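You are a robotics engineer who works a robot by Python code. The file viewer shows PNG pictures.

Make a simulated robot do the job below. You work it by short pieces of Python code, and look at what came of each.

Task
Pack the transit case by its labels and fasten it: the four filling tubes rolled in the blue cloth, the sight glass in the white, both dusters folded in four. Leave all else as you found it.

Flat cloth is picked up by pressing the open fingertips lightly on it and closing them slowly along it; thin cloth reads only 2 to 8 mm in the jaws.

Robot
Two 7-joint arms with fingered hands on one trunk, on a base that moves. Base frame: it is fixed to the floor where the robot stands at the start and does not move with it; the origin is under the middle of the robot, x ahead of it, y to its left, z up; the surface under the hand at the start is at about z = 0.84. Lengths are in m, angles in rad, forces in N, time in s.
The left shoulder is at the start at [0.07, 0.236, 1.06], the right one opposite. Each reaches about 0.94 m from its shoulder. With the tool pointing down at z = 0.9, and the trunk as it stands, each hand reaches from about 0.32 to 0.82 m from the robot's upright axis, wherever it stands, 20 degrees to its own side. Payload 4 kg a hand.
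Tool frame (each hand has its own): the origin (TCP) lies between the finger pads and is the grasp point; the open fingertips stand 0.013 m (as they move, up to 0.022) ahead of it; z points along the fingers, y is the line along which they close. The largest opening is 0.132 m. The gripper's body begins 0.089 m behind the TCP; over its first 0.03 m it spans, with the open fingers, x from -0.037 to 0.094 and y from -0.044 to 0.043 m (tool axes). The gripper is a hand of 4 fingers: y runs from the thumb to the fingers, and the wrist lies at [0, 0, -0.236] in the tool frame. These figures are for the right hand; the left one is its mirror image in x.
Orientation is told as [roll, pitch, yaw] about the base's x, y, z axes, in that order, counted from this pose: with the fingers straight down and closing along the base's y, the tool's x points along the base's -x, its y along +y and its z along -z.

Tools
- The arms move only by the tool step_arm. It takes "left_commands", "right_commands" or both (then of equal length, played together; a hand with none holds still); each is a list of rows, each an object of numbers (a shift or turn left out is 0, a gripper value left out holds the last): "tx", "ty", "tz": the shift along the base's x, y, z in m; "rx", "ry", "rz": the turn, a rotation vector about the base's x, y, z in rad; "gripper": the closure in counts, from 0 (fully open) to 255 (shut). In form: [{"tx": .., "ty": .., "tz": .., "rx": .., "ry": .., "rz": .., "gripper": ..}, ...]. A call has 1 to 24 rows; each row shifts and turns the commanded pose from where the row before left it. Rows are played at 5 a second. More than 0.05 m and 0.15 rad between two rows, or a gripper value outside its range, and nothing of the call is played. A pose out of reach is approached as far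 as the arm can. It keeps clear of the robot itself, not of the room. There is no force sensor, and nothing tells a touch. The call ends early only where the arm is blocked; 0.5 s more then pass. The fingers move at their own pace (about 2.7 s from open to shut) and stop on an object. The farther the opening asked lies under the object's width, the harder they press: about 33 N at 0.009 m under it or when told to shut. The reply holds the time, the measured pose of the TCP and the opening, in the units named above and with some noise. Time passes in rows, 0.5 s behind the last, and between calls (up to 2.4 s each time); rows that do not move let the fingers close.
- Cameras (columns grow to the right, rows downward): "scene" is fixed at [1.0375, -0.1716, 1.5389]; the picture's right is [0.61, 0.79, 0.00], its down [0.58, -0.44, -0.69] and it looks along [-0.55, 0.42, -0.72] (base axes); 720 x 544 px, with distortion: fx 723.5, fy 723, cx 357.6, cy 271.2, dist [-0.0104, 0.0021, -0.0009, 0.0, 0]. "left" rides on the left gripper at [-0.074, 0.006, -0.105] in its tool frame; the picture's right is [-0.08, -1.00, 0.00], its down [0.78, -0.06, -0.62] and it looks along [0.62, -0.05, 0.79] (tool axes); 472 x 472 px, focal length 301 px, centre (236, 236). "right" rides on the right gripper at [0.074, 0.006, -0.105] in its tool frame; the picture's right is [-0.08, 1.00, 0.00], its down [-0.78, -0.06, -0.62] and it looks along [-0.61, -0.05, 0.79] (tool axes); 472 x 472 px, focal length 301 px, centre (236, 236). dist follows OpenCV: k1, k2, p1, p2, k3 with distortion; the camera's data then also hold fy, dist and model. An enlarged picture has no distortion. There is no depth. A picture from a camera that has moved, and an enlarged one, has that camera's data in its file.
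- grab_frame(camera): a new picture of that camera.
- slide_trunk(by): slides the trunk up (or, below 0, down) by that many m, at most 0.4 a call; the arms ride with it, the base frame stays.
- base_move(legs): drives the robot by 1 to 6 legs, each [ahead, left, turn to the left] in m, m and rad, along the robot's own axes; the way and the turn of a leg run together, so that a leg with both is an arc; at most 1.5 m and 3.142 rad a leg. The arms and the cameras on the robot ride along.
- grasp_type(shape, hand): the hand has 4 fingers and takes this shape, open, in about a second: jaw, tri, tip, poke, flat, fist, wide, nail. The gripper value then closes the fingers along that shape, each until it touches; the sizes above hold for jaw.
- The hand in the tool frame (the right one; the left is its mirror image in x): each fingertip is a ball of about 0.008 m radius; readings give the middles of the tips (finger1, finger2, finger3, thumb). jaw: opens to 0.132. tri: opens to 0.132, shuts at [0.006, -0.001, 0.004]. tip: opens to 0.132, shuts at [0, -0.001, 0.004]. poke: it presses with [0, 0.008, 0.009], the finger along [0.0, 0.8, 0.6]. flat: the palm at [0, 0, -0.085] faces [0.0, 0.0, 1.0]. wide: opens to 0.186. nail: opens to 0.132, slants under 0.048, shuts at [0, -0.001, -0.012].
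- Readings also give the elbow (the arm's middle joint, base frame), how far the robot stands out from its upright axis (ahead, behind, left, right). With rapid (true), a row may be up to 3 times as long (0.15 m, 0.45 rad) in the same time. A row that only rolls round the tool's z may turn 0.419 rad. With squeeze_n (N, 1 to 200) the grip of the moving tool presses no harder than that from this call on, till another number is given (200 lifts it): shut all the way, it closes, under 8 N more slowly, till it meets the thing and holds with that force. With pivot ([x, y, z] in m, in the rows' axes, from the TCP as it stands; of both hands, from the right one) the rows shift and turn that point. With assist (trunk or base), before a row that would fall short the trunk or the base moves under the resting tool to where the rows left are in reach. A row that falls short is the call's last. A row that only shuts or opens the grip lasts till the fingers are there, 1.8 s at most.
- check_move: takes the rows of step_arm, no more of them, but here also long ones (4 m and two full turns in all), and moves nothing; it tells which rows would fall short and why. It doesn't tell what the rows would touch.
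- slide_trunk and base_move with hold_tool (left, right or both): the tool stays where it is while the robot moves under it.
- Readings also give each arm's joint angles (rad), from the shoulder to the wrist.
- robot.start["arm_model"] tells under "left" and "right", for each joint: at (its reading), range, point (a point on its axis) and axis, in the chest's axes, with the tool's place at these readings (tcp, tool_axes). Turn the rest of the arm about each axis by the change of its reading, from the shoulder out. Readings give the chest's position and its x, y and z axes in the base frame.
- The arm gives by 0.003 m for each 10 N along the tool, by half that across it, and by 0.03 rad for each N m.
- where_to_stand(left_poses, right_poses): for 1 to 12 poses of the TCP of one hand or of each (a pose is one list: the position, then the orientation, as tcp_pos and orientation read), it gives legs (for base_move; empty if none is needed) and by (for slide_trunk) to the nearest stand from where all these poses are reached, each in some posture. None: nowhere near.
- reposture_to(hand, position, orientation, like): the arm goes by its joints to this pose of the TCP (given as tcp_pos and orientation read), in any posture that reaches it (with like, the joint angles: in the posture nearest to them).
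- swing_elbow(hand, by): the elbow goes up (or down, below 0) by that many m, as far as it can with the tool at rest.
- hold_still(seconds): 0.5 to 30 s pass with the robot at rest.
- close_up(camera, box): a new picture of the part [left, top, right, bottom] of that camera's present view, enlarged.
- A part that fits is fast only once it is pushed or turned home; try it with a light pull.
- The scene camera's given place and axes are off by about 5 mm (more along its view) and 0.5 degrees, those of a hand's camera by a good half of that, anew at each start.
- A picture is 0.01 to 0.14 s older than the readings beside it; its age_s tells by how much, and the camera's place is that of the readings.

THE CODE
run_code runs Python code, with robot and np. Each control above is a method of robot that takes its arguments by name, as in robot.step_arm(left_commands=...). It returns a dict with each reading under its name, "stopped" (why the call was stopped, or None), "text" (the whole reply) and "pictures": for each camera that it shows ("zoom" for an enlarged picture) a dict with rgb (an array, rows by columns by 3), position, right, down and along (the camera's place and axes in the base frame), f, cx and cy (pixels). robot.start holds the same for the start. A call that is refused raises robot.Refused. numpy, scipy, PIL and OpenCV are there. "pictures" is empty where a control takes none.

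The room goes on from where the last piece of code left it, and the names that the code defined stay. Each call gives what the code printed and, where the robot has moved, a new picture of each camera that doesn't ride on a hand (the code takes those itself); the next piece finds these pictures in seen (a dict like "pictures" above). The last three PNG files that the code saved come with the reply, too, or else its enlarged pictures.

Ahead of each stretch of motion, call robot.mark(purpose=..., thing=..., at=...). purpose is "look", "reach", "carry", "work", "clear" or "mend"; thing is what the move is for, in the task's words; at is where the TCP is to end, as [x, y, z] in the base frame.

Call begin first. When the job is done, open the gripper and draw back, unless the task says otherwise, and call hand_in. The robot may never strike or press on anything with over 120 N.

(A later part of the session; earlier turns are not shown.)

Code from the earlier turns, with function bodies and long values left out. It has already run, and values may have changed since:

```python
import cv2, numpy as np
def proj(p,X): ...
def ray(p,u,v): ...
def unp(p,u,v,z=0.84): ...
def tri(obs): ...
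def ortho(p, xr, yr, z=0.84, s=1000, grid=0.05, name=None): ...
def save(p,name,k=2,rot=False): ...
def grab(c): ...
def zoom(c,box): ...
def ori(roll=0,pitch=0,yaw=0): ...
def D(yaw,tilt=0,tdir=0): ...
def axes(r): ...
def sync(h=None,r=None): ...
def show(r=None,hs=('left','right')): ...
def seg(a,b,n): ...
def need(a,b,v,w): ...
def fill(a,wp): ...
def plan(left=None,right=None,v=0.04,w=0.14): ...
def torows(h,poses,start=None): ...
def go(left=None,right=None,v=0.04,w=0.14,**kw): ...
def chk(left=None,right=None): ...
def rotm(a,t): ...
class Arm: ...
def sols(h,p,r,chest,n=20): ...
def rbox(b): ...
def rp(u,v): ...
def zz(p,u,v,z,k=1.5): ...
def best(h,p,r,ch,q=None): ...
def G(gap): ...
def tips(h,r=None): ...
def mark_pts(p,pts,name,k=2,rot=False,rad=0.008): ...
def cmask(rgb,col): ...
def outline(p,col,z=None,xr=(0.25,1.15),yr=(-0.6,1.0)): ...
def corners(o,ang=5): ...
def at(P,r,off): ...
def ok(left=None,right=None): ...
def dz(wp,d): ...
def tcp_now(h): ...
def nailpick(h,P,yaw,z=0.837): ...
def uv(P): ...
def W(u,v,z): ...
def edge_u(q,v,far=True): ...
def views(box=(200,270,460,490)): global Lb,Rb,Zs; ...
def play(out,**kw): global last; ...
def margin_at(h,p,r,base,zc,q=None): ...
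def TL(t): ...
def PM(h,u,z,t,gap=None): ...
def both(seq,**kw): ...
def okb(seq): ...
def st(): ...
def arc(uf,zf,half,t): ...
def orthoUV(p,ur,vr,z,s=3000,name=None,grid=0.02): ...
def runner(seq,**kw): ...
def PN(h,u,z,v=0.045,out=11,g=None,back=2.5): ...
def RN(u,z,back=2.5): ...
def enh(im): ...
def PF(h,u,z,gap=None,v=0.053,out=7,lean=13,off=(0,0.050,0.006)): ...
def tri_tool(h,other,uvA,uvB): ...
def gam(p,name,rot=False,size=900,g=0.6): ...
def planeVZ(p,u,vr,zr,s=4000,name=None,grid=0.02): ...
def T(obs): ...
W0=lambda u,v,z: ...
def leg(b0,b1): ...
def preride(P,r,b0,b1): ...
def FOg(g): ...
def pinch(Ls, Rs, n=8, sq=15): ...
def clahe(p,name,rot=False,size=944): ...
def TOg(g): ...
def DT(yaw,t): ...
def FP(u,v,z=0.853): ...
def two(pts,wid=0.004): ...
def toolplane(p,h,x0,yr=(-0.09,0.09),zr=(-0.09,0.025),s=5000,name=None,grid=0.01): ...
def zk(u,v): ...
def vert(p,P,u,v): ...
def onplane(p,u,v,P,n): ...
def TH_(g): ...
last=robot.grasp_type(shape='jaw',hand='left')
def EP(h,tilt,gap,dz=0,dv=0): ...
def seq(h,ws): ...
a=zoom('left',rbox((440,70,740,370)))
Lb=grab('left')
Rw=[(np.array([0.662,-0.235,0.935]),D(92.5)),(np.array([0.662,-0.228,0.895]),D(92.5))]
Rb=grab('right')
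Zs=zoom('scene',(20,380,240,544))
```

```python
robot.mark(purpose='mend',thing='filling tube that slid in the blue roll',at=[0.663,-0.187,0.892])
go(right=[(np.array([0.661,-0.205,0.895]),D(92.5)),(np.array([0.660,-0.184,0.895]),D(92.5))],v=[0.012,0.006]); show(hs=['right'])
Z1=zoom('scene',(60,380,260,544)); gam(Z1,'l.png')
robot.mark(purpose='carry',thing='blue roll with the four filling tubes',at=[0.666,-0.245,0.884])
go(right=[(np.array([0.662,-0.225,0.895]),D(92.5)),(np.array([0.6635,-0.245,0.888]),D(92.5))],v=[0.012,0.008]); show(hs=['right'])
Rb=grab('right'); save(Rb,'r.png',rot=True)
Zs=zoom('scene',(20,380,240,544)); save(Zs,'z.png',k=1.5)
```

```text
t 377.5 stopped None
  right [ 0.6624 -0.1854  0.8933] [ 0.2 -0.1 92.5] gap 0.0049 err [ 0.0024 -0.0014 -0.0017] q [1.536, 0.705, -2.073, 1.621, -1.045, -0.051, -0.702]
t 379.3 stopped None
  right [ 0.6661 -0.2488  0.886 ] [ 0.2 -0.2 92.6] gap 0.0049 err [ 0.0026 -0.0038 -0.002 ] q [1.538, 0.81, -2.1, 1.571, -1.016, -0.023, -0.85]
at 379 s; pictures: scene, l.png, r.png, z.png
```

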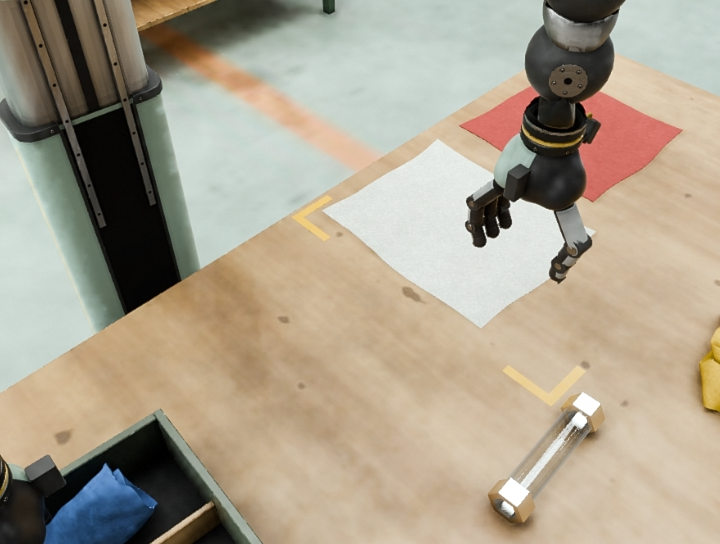

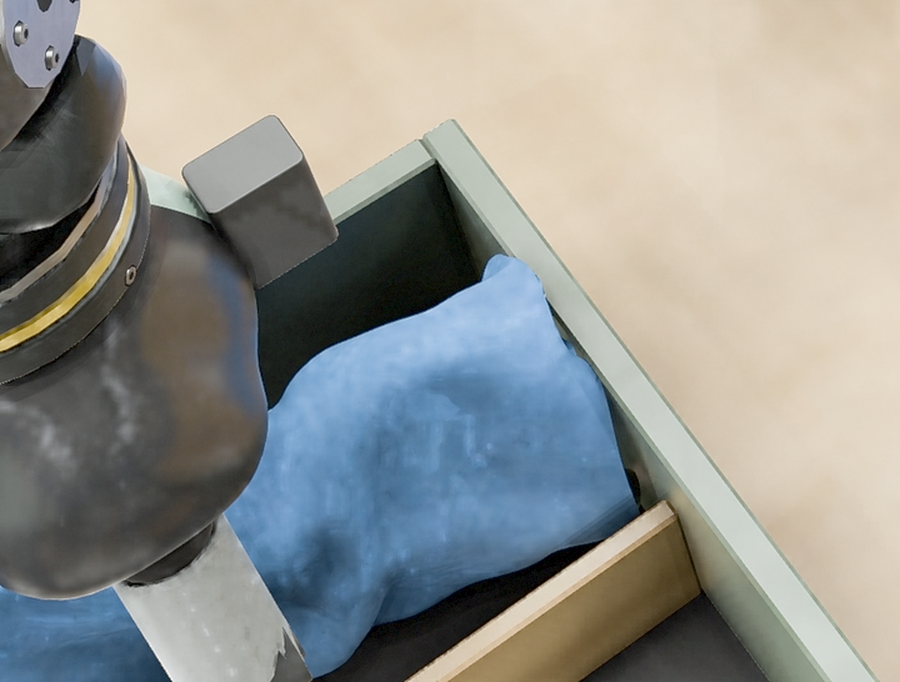

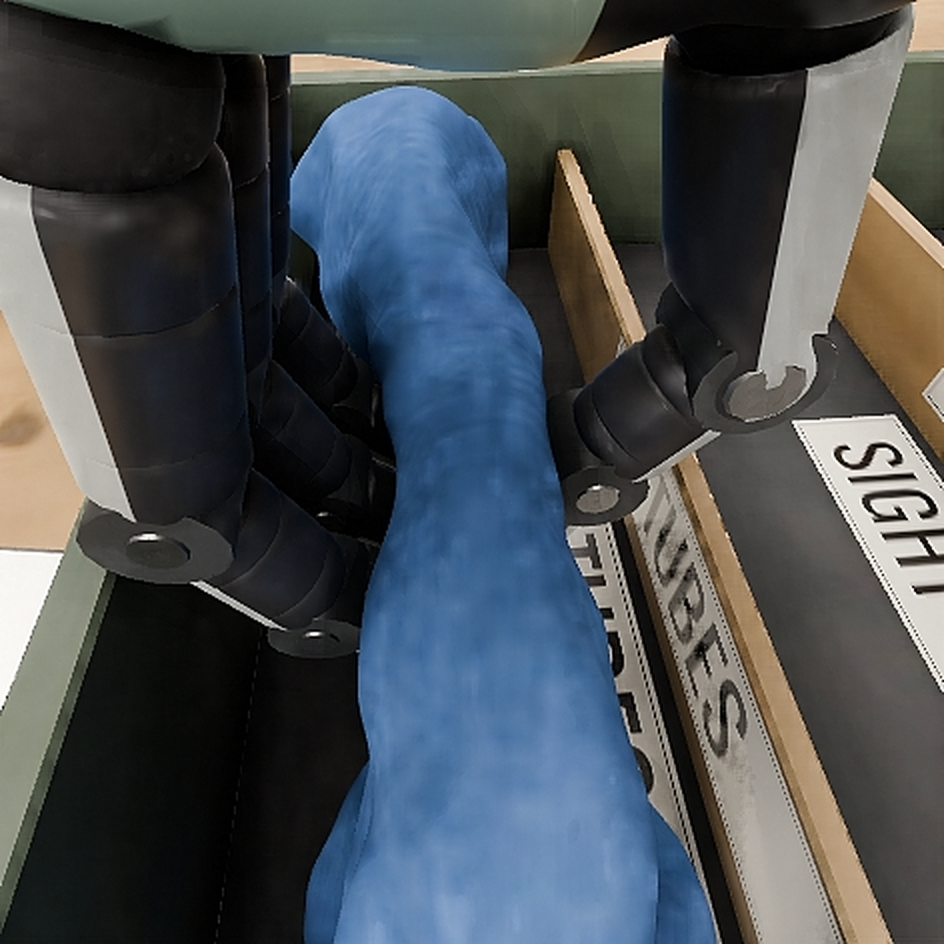

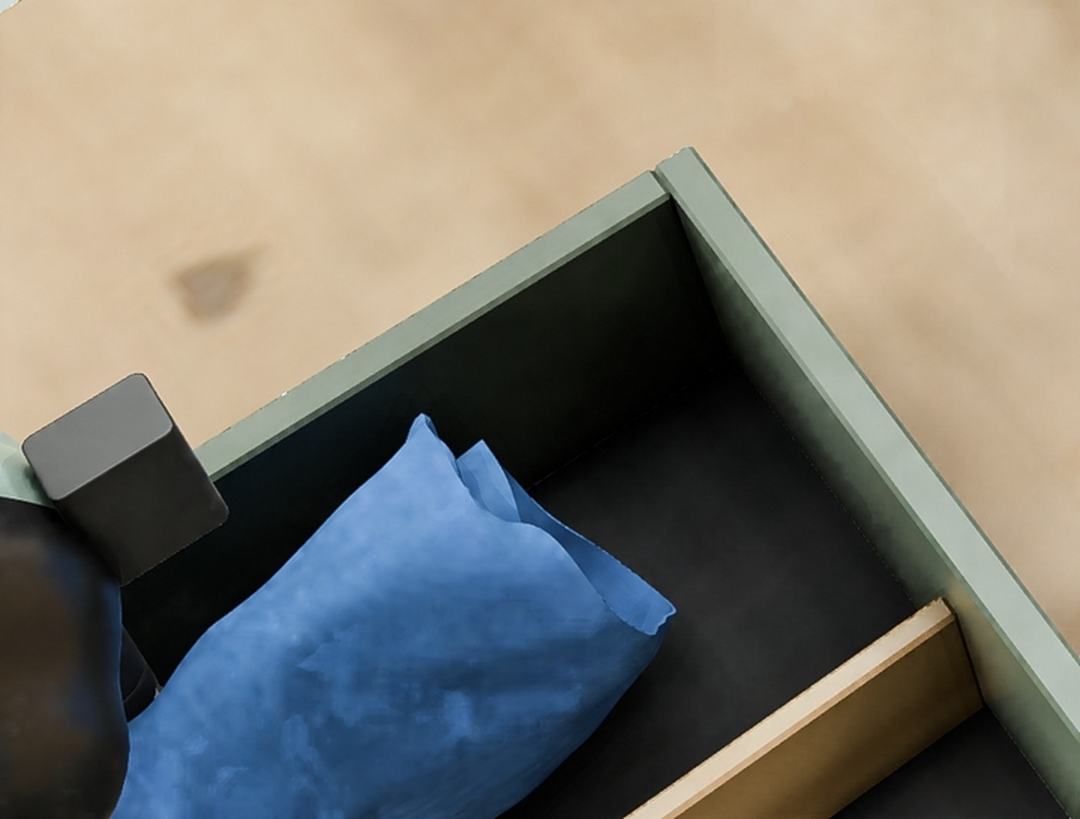

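```python
robot.mark(purpose='clear',thing='blue roll with the four filling tubes',at=[0.667,-0.249,0.96])
q=lambda z,g:(np.array([0.6645,-0.245,z]),D(92.5),G(g))
o={'right':seq('right',[(q(0.887,0.022),3),(q(0.890,0.032),2),(q(0.895,0.042),2),(q(0.903,0.053),2)])}
play(o,squeeze_n=20); show(hs=['right'])
Rb=grab('right'); save(Rb,'r.png',rot=True)
Zs=zoom('scene',(0,380,220,544)); save(Zs,'z.png',k=1.5)
```

```text
t 382.0 stopped None
  right [ 0.6668 -0.2459  0.9011] [ 0.2 -0.1 92.6] gap 0.0509 err [ 0.0023 -0.0009 -0.0019] q [1.592, 0.815, -2.122, 1.6, -1.031, -0.002, -0.827]
at 382 s; pictures: scene, r.png, z.png
```

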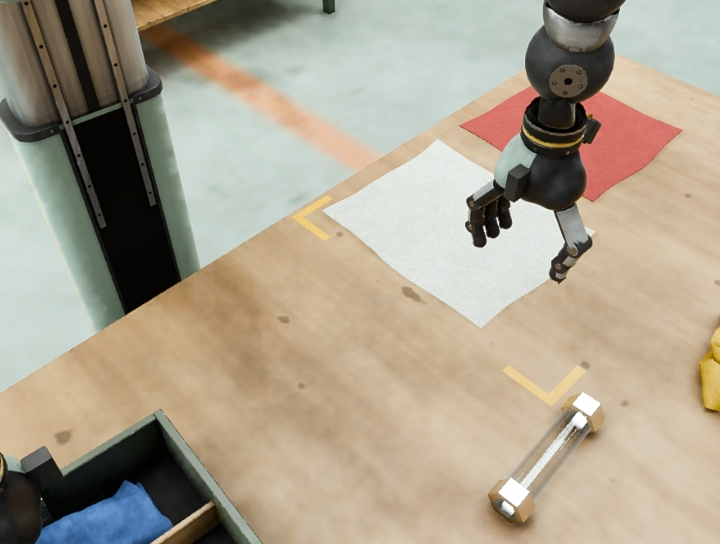

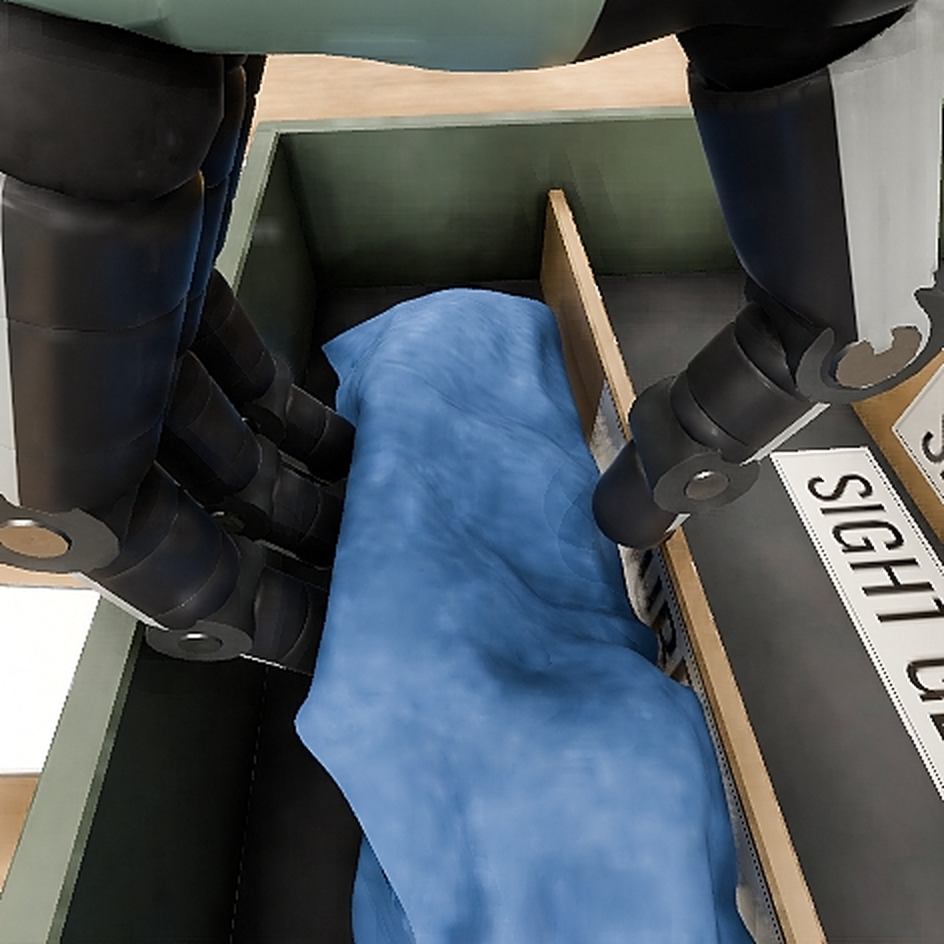

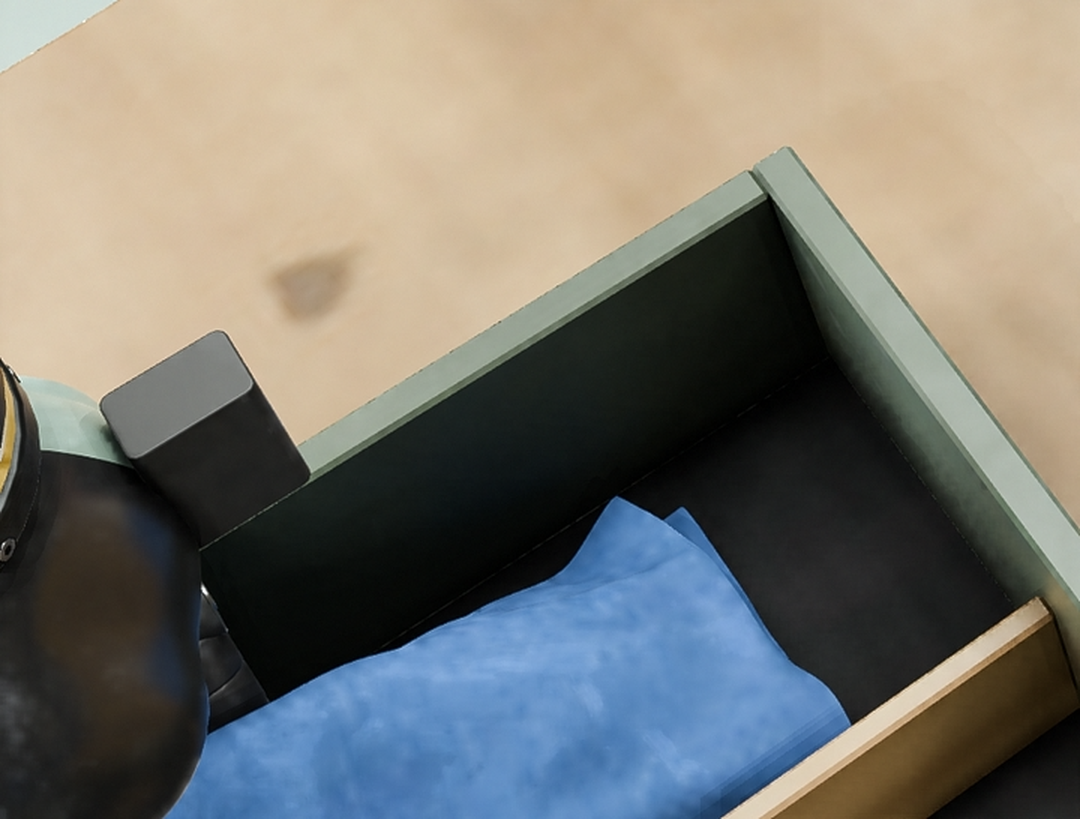

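```python
q=lambda x,z,g,t:(np.array([x,-0.245,z]),DT(92.5,t),G(g))
o={'right':seq('right',[(q(0.6645,0.908,0.068,8),2),(q(0.662,0.922,0.085,10),2),(q(0.657,0.936,0.10,10),2)])}
play(o); show(hs=['right']); print(tips('right').round(4))
Rb=grab('right'); save(Rb,'r.png',rot=True)
Zs=zoom('scene',(0,380,220,544)); save(Zs,'z.png',k=1.5)
```

```text
t 383.7 stopped None
  right [ 0.6589 -0.2463  0.9352] [10.1 -0.1 92.4] gap 0.0896 err [ 0.0019 -0.0013 -0.0008] q [1.637, 0.73, -2.114, 1.482, -1.21, 0.208, -0.867]
[[ 0.6041 -0.272   0.9398]
 [ 0.6027 -0.2479  0.9403]
 [ 0.6019 -0.2257  0.9394]
 [ 0.7146 -0.2436  0.9215]]
at 384 s; pictures: scene, r.png, z.png
```

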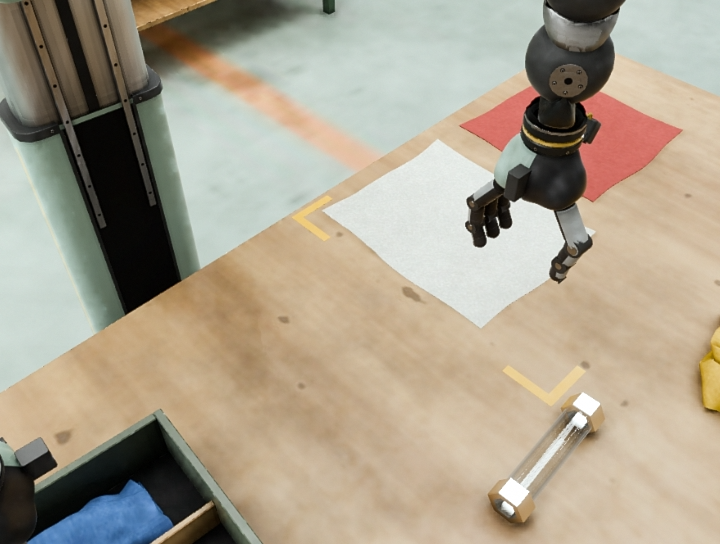

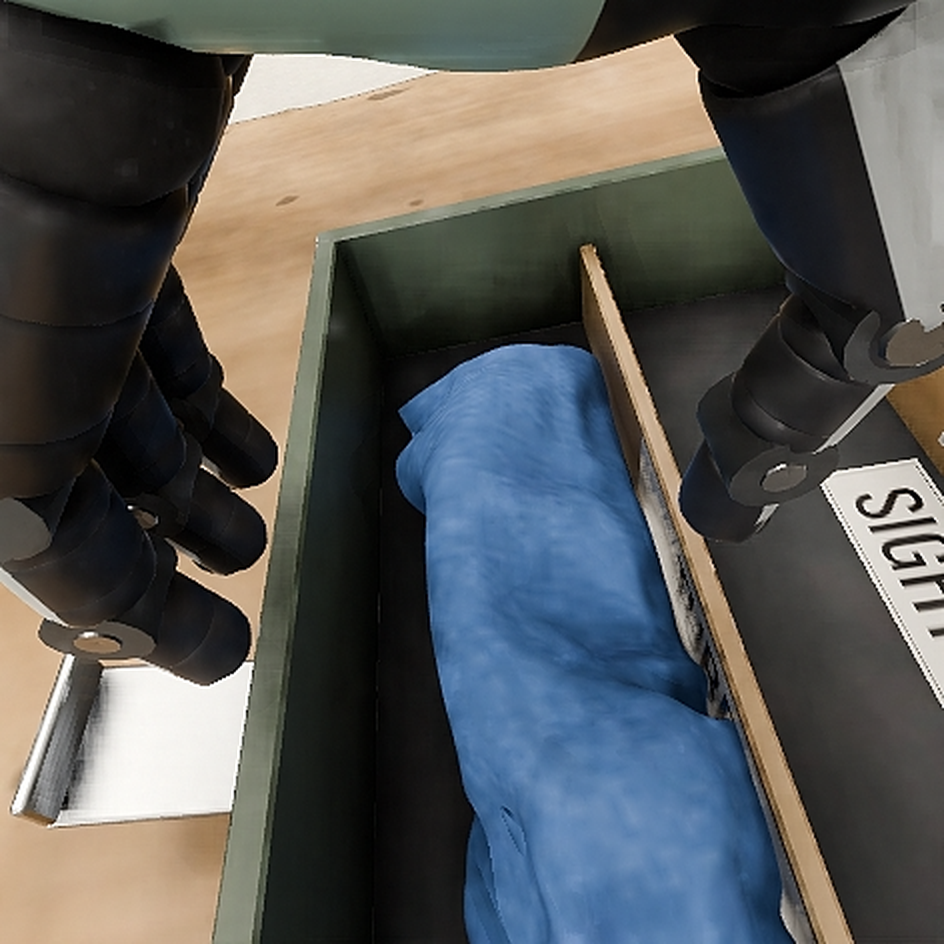

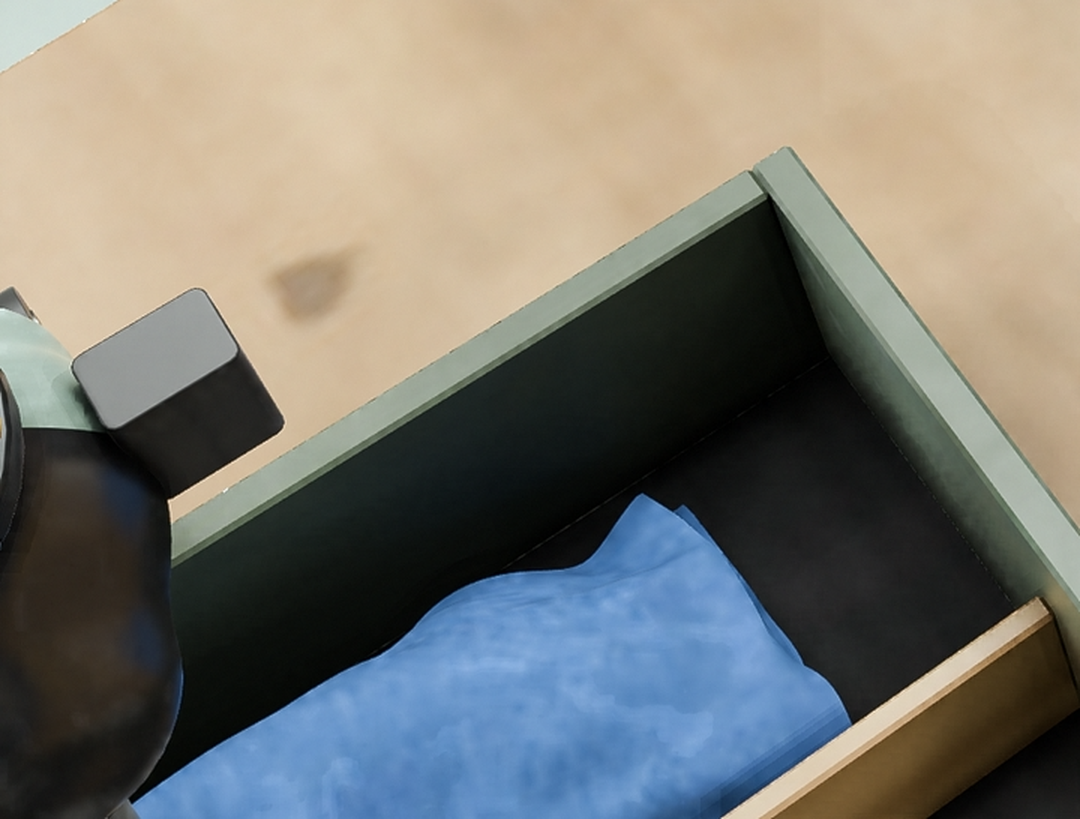

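```python
Z1=zoom('scene',(460,370,640,540)); save(Z1,'z.png',k=1.4)
Lb=grab('left'); save(Lb,'l.png',rot=True)
base=np.array(last['robot x, y, heading']); zc=last['chest position'][2]; print(base,zc)
qL=np.array(last['left_joint angles'])
for bx,by in ((0.139,0.0745),(0.17,0.0745),(0.19,0.1)):
  for zc_ in (1.375,1.30,1.22):
    print(bx,zc_,[round(margin_at('left',[0.855,0.22,0.862],D(100,t,10),(bx,by,0),zc_,qL)[1],3) for t in (0,8,15,22)])
import linecache
ks=[k for k in linecache.cache if not k.endswith('.py')]
print(len(ks),ks[:3],ks[-3:])
```

```text
[0.1393 0.0746 0.005 ] 1.3727
0.139 1.375 [np.float64(-0.038), np.float64(0.107), np.float64(0.452), np.float64(0.538)]
0.139 1.3 [np.float64(-0.011), np.float64(0.285), np.float64(0.335), np.float64(0.397)]
0.139 1.22 [np.float64(0.024), np.float64(0.213), np.float64(0.263), np.float64(0.302)]
0.17 1.375 [np.float64(0.0), np.float64(0.359), np.float64(0.428), np.float64(0.511)]
0.17 1.3 [np.float64(0.272), np.float64(0.276), np.float64(0.326), np.float64(0.375)]
0.17 1.22 [np.float64(0.181), np.float64(0.232), np.float64(0.266), np.float64(0.292)]
0.19 1.375 [np.float64(0.316), np.float64(0.345), np.float64(0.408), np.float64(0.48)]
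0.19 1.3 [np.float64(0.221), np.float64(0.275), np.float64(0.314), np.float64(0.349)]
0.19 1.22 [np.float64(0.196), np.float64(0.24), np.float64(0.264), np.float64(0.281)]
158 ['code0', 'code1', 'code2'] ['code155', 'code156', 'code157']
at 384 s; pictures: z.png, l.png
```

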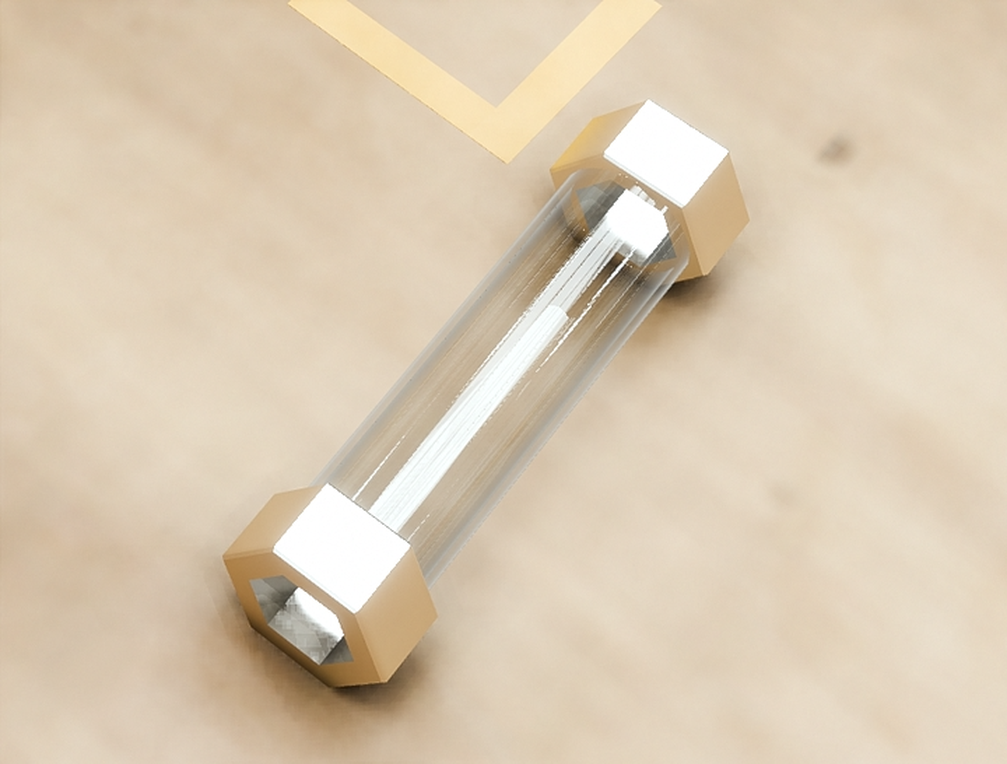

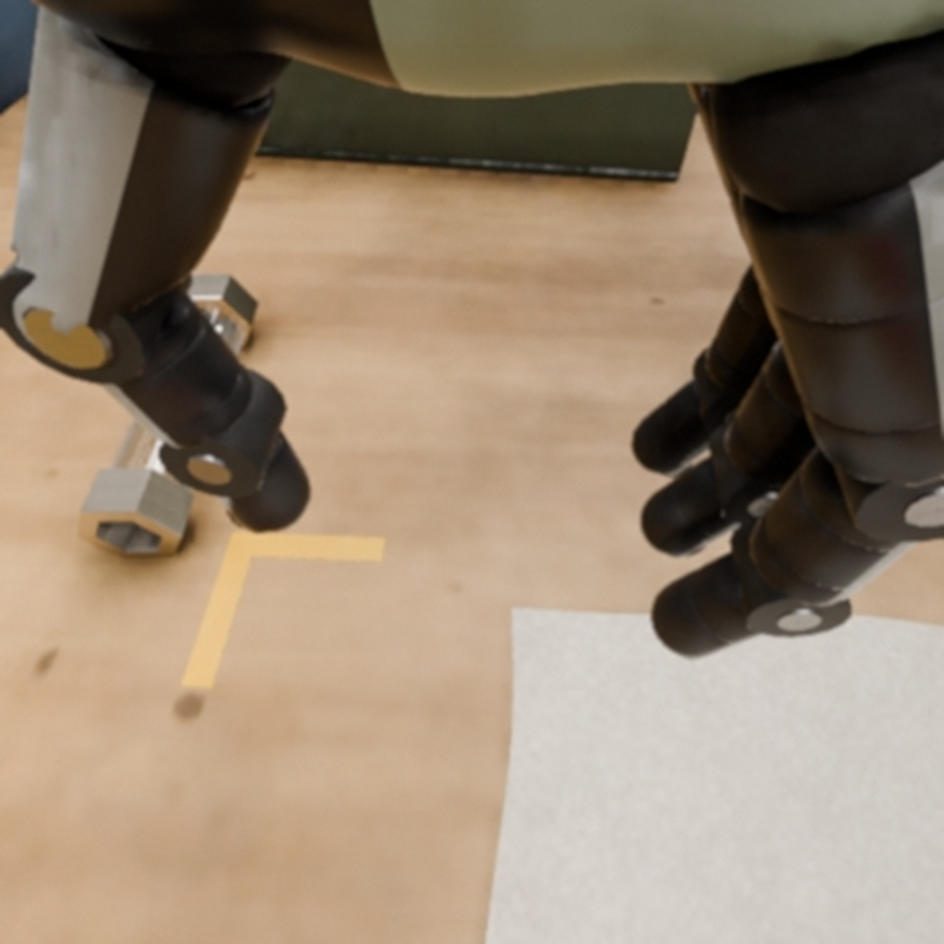

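```python
A_=np.mean([zz(Z1,*p_,0.876,1.4) for p_ in [(328,484),(410,543),(357,612),(273,551)]],0); B_=np.mean([zz(Z1,*p_,0.876,1.4) for p_ in [(648,100),(728,151),(683,207),(604,155)]],0)
print(A_,B_,(A_+B_)/2,np.degrees(np.arctan2(*(B_-A_)[[1,0]])),np.linalg.norm(B_-A_))
X=np.mean([unp(Lb,*rp(*p_),0.876) for p_ in [(97,469),(148,470),(137,509),(83,507)]],0); print(X)
GC=(A_+B_)/2
S=grab('scene'); ortho(S,(0.28,0.76),(0.2,0.9),z=0.839,s=1500,grid=0.05,name='z.png')
qL=np.array(last['left_joint angles']); qR=np.array(last['right_joint angles'])
for bx in (0.02,0.05,0.08):
  for by in (0.36,0.40):
    b=(bx,by,0.1)
    print(b,[round(margin_at('left',P_,D(5.7),b,1.375,qL)[1],2) for P_ in ([0.365,0.49,0.85],[0.645,0.52,0.85],[0.45,0.5,0.95])],[round(margin_at('right',P_,D(185.7),b,1.375,qR)[1],2) for P_ in ([0.385,0.29,0.85],[0.67,0.32,0.85],[0.45,0.3,0.95])])
```

```text
[0.8673 0.1516 0.876 ] [0.8432 0.2872 0.876 ] [0.8552 0.2194 0.876 ] 100.08153738175288 0.1377351933710359
[0.8454 0.2846 0.876 ]
(0.02, 0.36, 0.1) [np.float64(0.31), np.float64(0.4), np.float64(0.3)] [np.float64(0.31), np.float64(0.39), np.float64(0.3)]
(0.02, 0.4, 0.1) [np.float64(0.3), np.float64(0.29), np.float64(0.31)] [np.float64(0.31), np.float64(0.43), np.float64(0.28)]
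(0.05, 0.36, 0.1) [np.float64(0.29), np.float64(0.4), np.float64(0.29)] [np.float64(0.3), np.float64(0.4), np.float64(0.29)]
(0.05, 0.4, 0.1) [np.float64(0.29), np.float64(0.38), np.float64(0.3)] [np.float64(0.3), np.float64(0.41), np.float64(0.28)]
(0.08, 0.36, 0.1) [np.float64(0.28), np.float64(0.39), np.float64(0.29)] [np.float64(0.28), np.float64(0.39), np.float64(0.29)]
(0.08, 0.4, 0.1) [np.float64(0.28), np.float64(0.37), np.float64(0.3)] [np.float64(0.28), np.float64(0.4), np.float64(0.27)]
at 384 s; pictures: z.png
```

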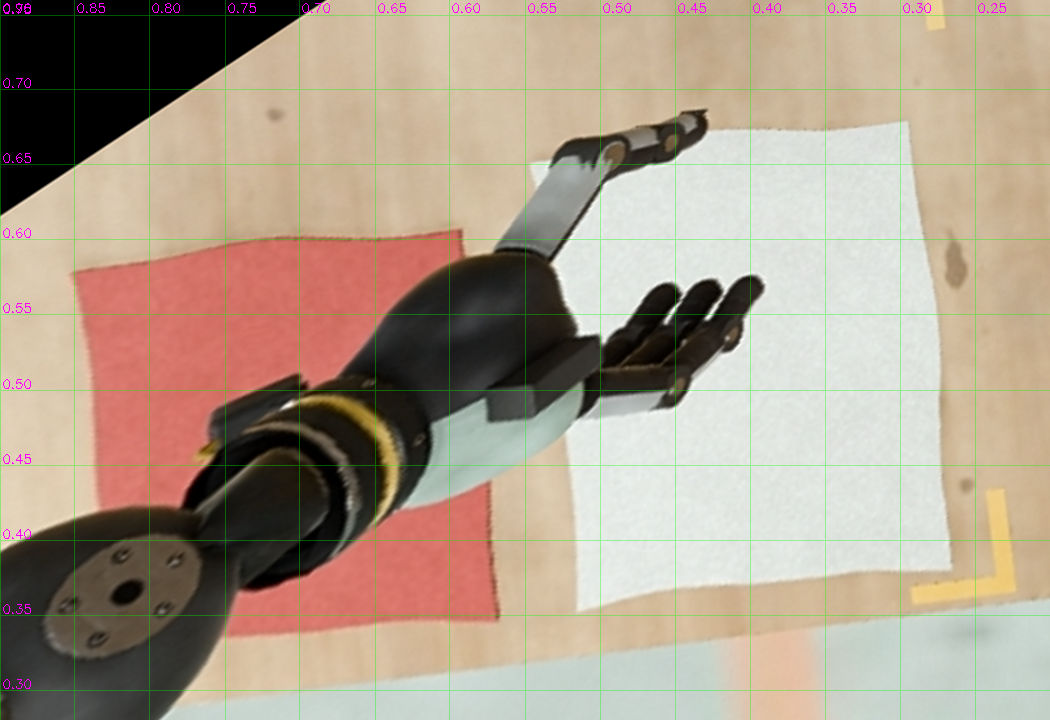

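```python
robot.mark(purpose='reach',thing='sight glass',at=[0.855,0.219,0.862])
rG=D(100,12,10)
pg=np.array([0.8555,0.2192,0.857])-axes(rG)@np.array([0,0,0.0045])
eL=np.array([0.002,0.001,-0.002])
Lw=[(np.array([0.77,0.27,0.96]),D(98,7,10),G(0.068)),(pg-0.05*axes(rG)[:,2]-eL,rG,G(0.062))]
Rw=[(np.array([0.657,-0.245,1.0]),D(130),G(0.08)),(np.array([0.65,-0.235,1.04]),D(175),G(0.06))]
print(pg,ok(left=Lw,right=Rw))
go(left=Lw,right=Rw,v=0.03,w=0.148); show()
views((460,330,660,540))
```

```text
[0.8546 0.219  0.8614] True
t 387.4 stopped None
  left [0.8463 0.2179 0.9101] [-11.7  -0.2 100.3] gap 0.0623 err [ 0.004   0.0017 -0.0022] q [1.44, 0.18, -1.932, 0.846, -1.066, -0.014, -0.667]
  right [ 0.6515 -0.2382  1.0401] [ -0.1  -0.1 175.1] gap 0.0593 err [ 0.0015 -0.0032  0.0001] q [1.988, 0.864, -2.231, 1.852, -1.176, 0.166, -2.119]
at 387 s; pictures: scene, r.png, l.png, z.png
```

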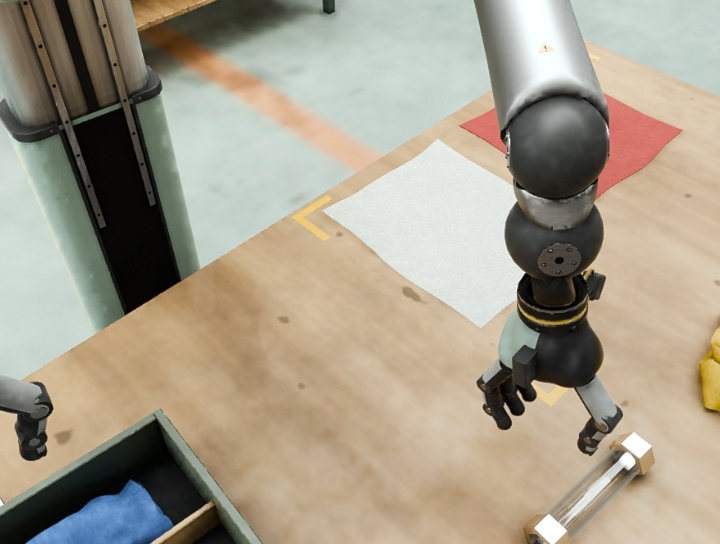

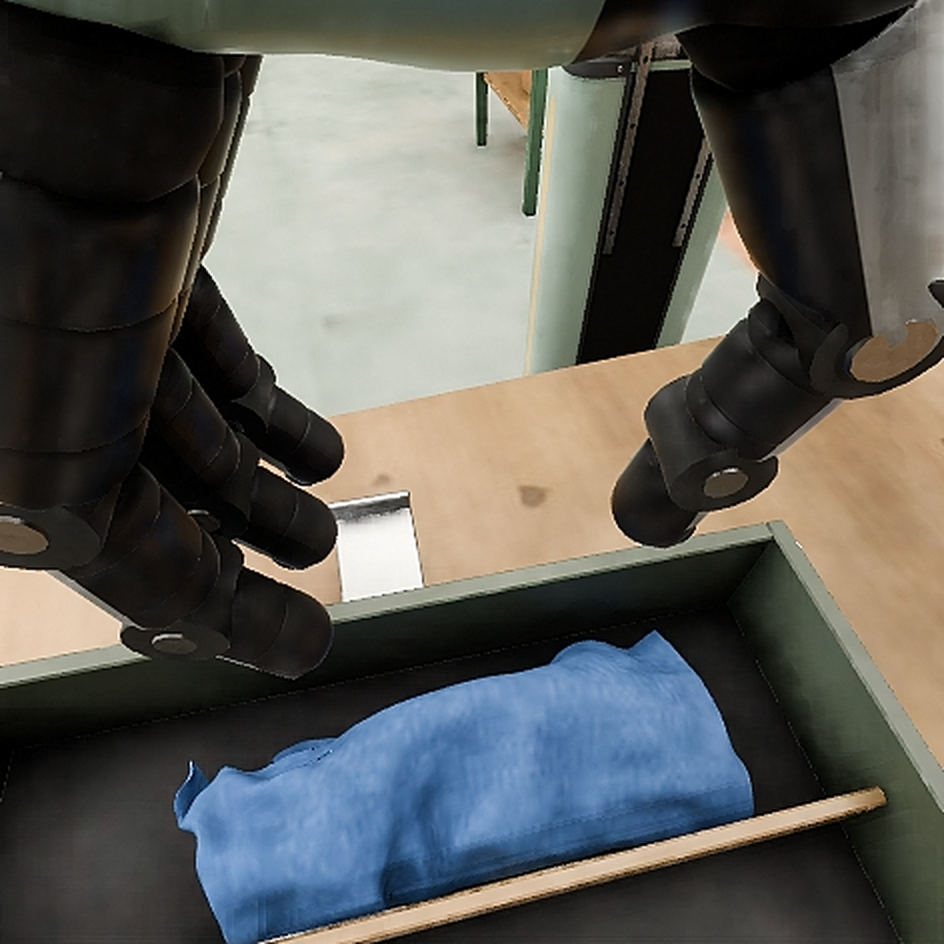

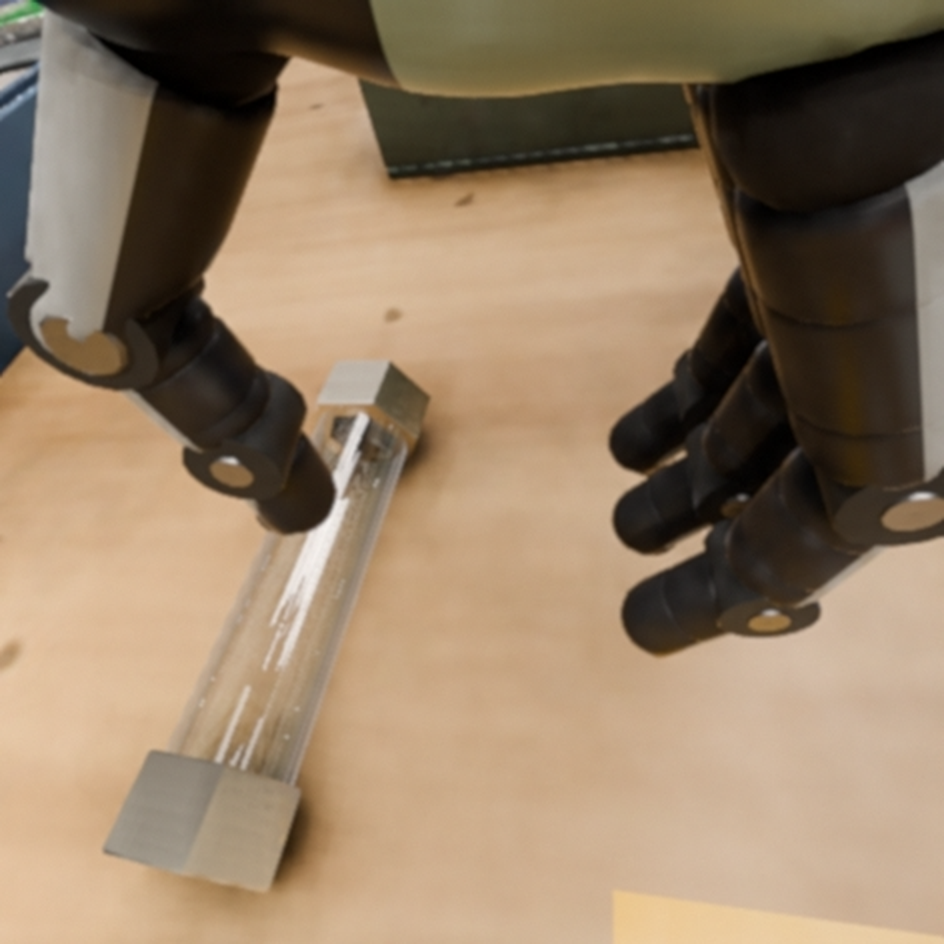

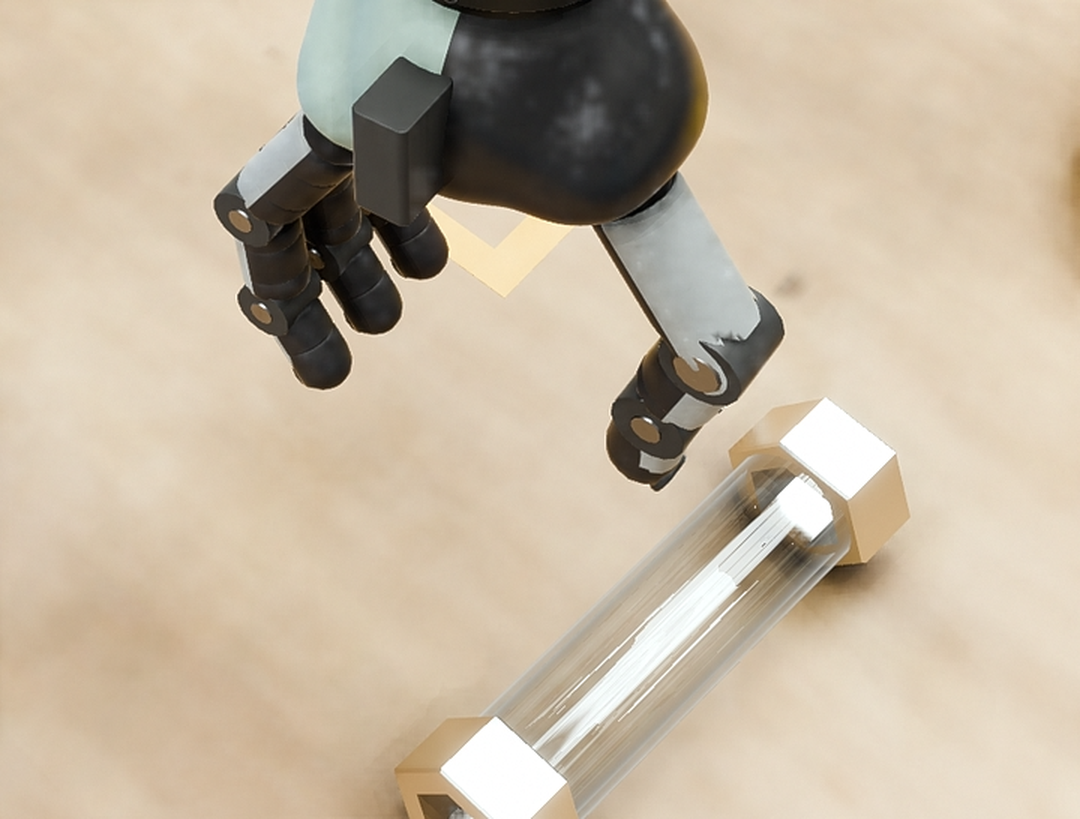

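```python
A_=np.mean([zz(Zs,*p_,0.876) for p_ in [(497,717),(567,785),(512,830),(441,770)]],0); B_=np.mean([zz(Zs,*p_,0.876) for p_ in [(826,399),(896,452),(848,499),(780,441)]],0)
print(A_,B_,(A_+B_)/2,np.degrees(np.arctan2(*(B_-A_)[[1,0]])),np.linalg.norm(B_-A_))
Lb2=grab('left'); save(Lb2,'l.png',rot=True)
B2=np.mean([unp(Lb,*rp(*p_),0.876) for p_ in [(151,750),(222,763),(184,872),(104,851)]],0); A2=np.mean([unp(Lb,*rp(*p_),0.876) for p_ in [(336,362),(388,361),(375,403),(317,405)]],0)
print(A2,B2,(A2+B2)/2,np.degrees(np.arctan2(*(B2-A2)[[1,0]])),np.linalg.norm(B2-A2))
Z1=zoom('scene',(480,380,700,544)); save(Z1,'z.png',k=1.4)
```

```text
[0.9151 0.1521 0.876 ] [0.9076 0.2898 0.876 ] [0.9113 0.221  0.876 ] 93.09020649363536 0.13795387774335008
[0.9169 0.1516 0.876 ] [0.9096 0.2873 0.876 ] [0.9132 0.2195 0.876 ] 93.08423478447078 0.13590014979946188
at 387 s; pictures: l.png, z.png
```

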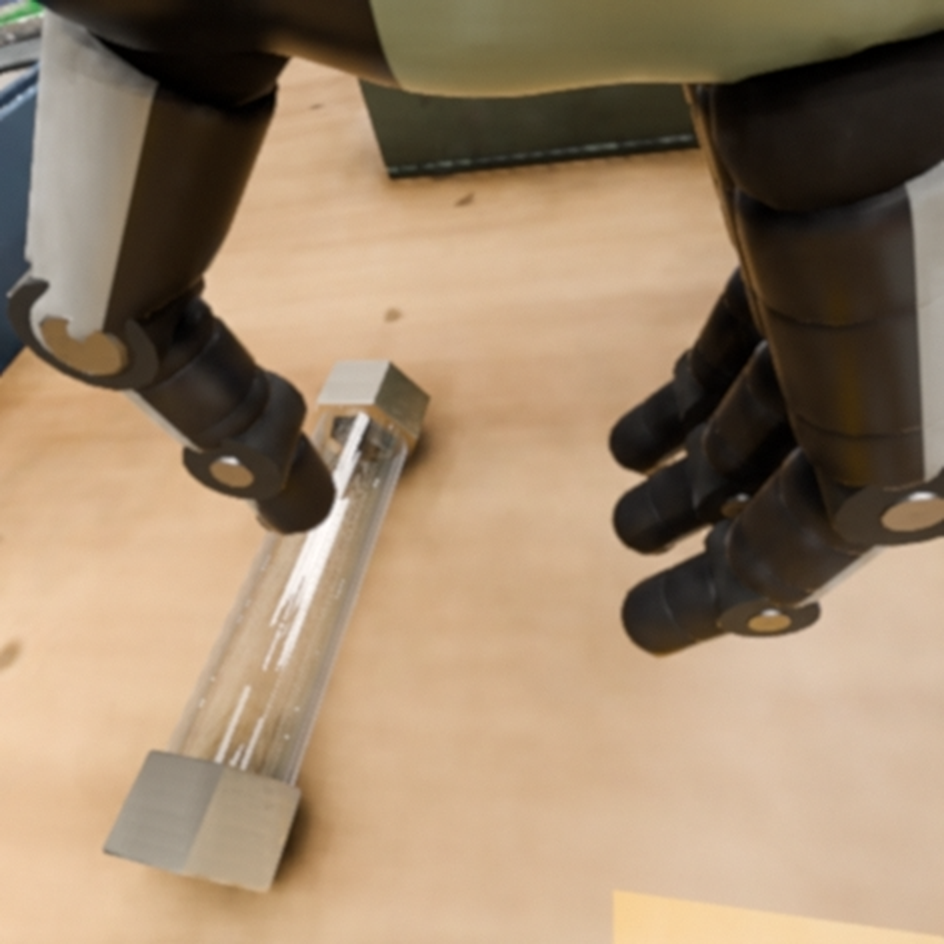

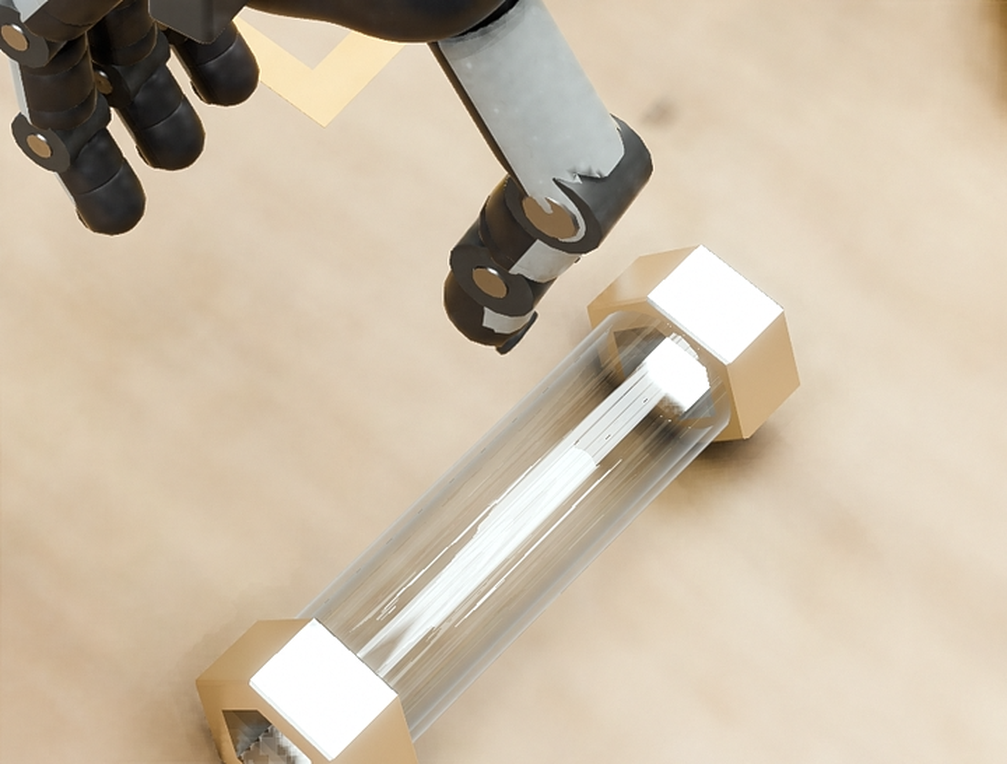

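```python
robot.mark(purpose='reach',thing='sight glass',at=[0.912,0.220,0.862])
last=robot.base_move(legs=[[0.056,0,0]]); print(last['stopped'],last['robot x, y, heading']); sync(); show()
Lb=grab('left'); save(Lb,'l.png',rot=True)
Z1=zoom('scene',(480,380,700,544)); save(Z1,'z.png',k=1.4)
```

```text
None [0.1975, 0.0717, 0.008]
t 389.1 stopped None
  left [0.9041 0.2187 0.9094] [-11.6  -0.2 100.3] gap 0.0623 err [0. 0. 0.] q [1.44, 0.18, -1.93, 0.85, -1.066, -0.016, -0.665]
  right [ 0.7091 -0.2377  1.0384] [  0.2  -0.3 175.2] gap 0.0593 err [0. 0. 0.] q [1.988, 0.86, -2.231, 1.855, -1.18, 0.162, -2.114]
at 389 s; pictures: scene, l.png, z.png
```

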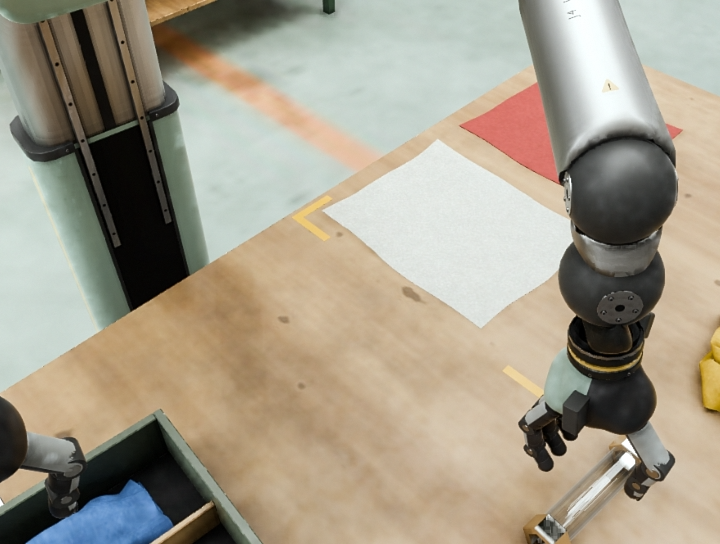

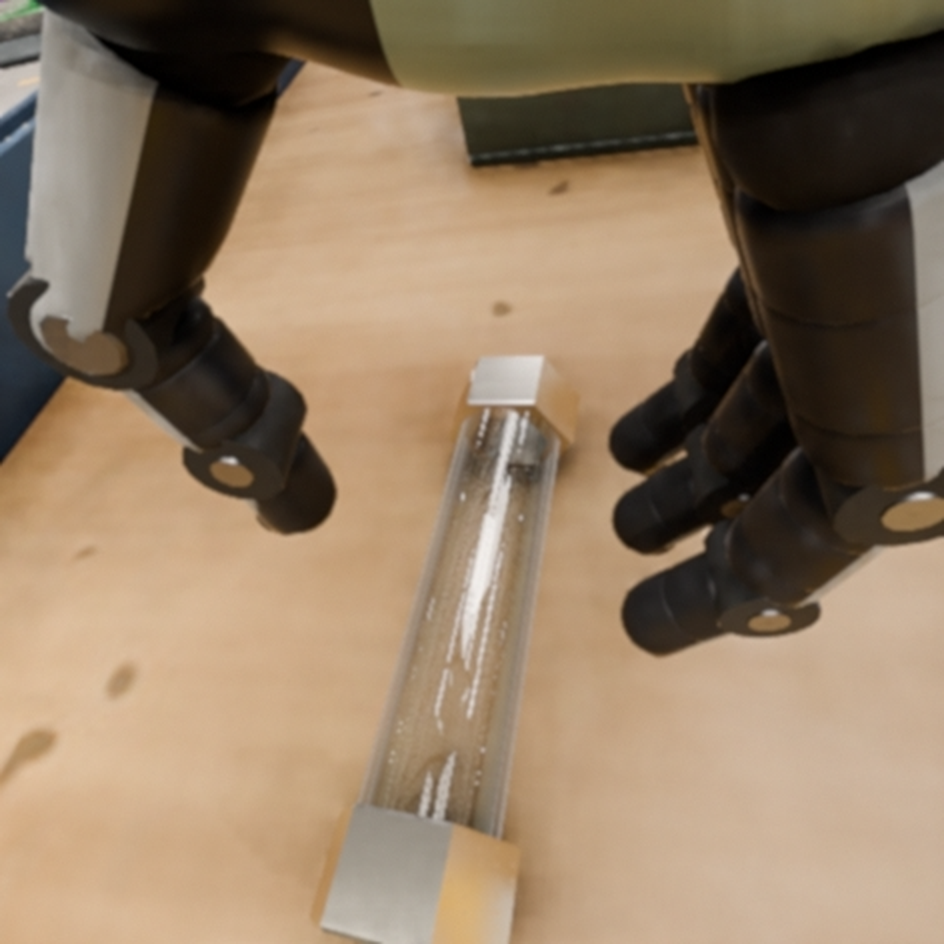

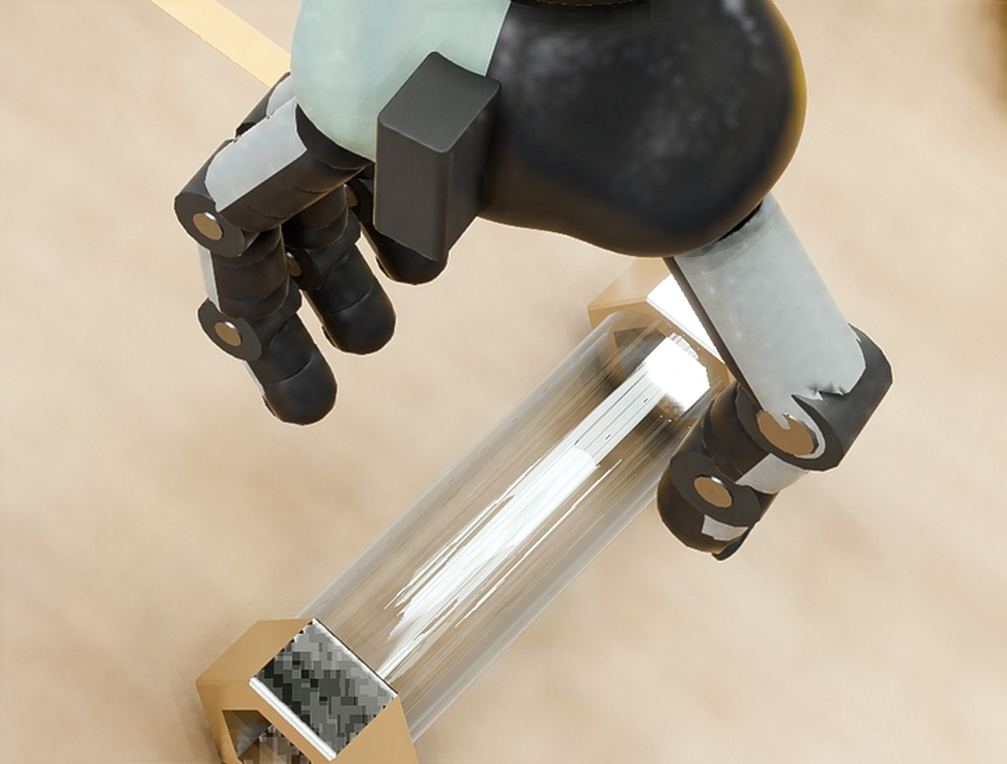

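```python
rG=D(93.1,11,3)
pg=np.array([0.9125,0.220,0.857])-axes(rG)@np.array([0,-0.001,0.0045])
go(left=[(pg-0.022*axes(rG)[:,2],rG,G(0.056)),(pg,rG,G(0.052))],v=[0.014,0.009]); show(hs=['left']); print(tips('left').round(4))
play({'left':seq('left',[((pg,rG,G(0.02)),4),((pg,rG,G(0.02)),1)])},squeeze_n=12); show(hs=['left']); print(tips('left').round(4))
Lb=grab('left'); save(Lb,'l.png',rot=True)
```

```text
t 390.5 stopped None
  left [0.9085 0.2199 0.8607] [-11.2   0.   93.2] gap 0.0523 err [-0.0022 -0.     -0.0005] q [1.351, 0.098, -2.005, 0.642, -0.958, 0.087, -0.853]
[[0.8753 0.2404 0.8491]
 [0.8766 0.2184 0.8489]
 [0.8785 0.1955 0.8494]
 [0.9435 0.222  0.8647]]
t 393.1 stopped None
  left [0.9086 0.22   0.8609] [-11.3   0.   93. ] gap 0.0315 err [-0.0021  0.0001 -0.0003] q [1.353, 0.098, -2.005, 0.644, -0.96, 0.086, -0.852]
[[0.8849 0.2421 0.8514]
 [0.8858 0.2178 0.8512]
 [0.8867 0.1954 0.8507]
 [0.9301 0.2208 0.8614]]
at 393 s; pictures: scene, l.png
```

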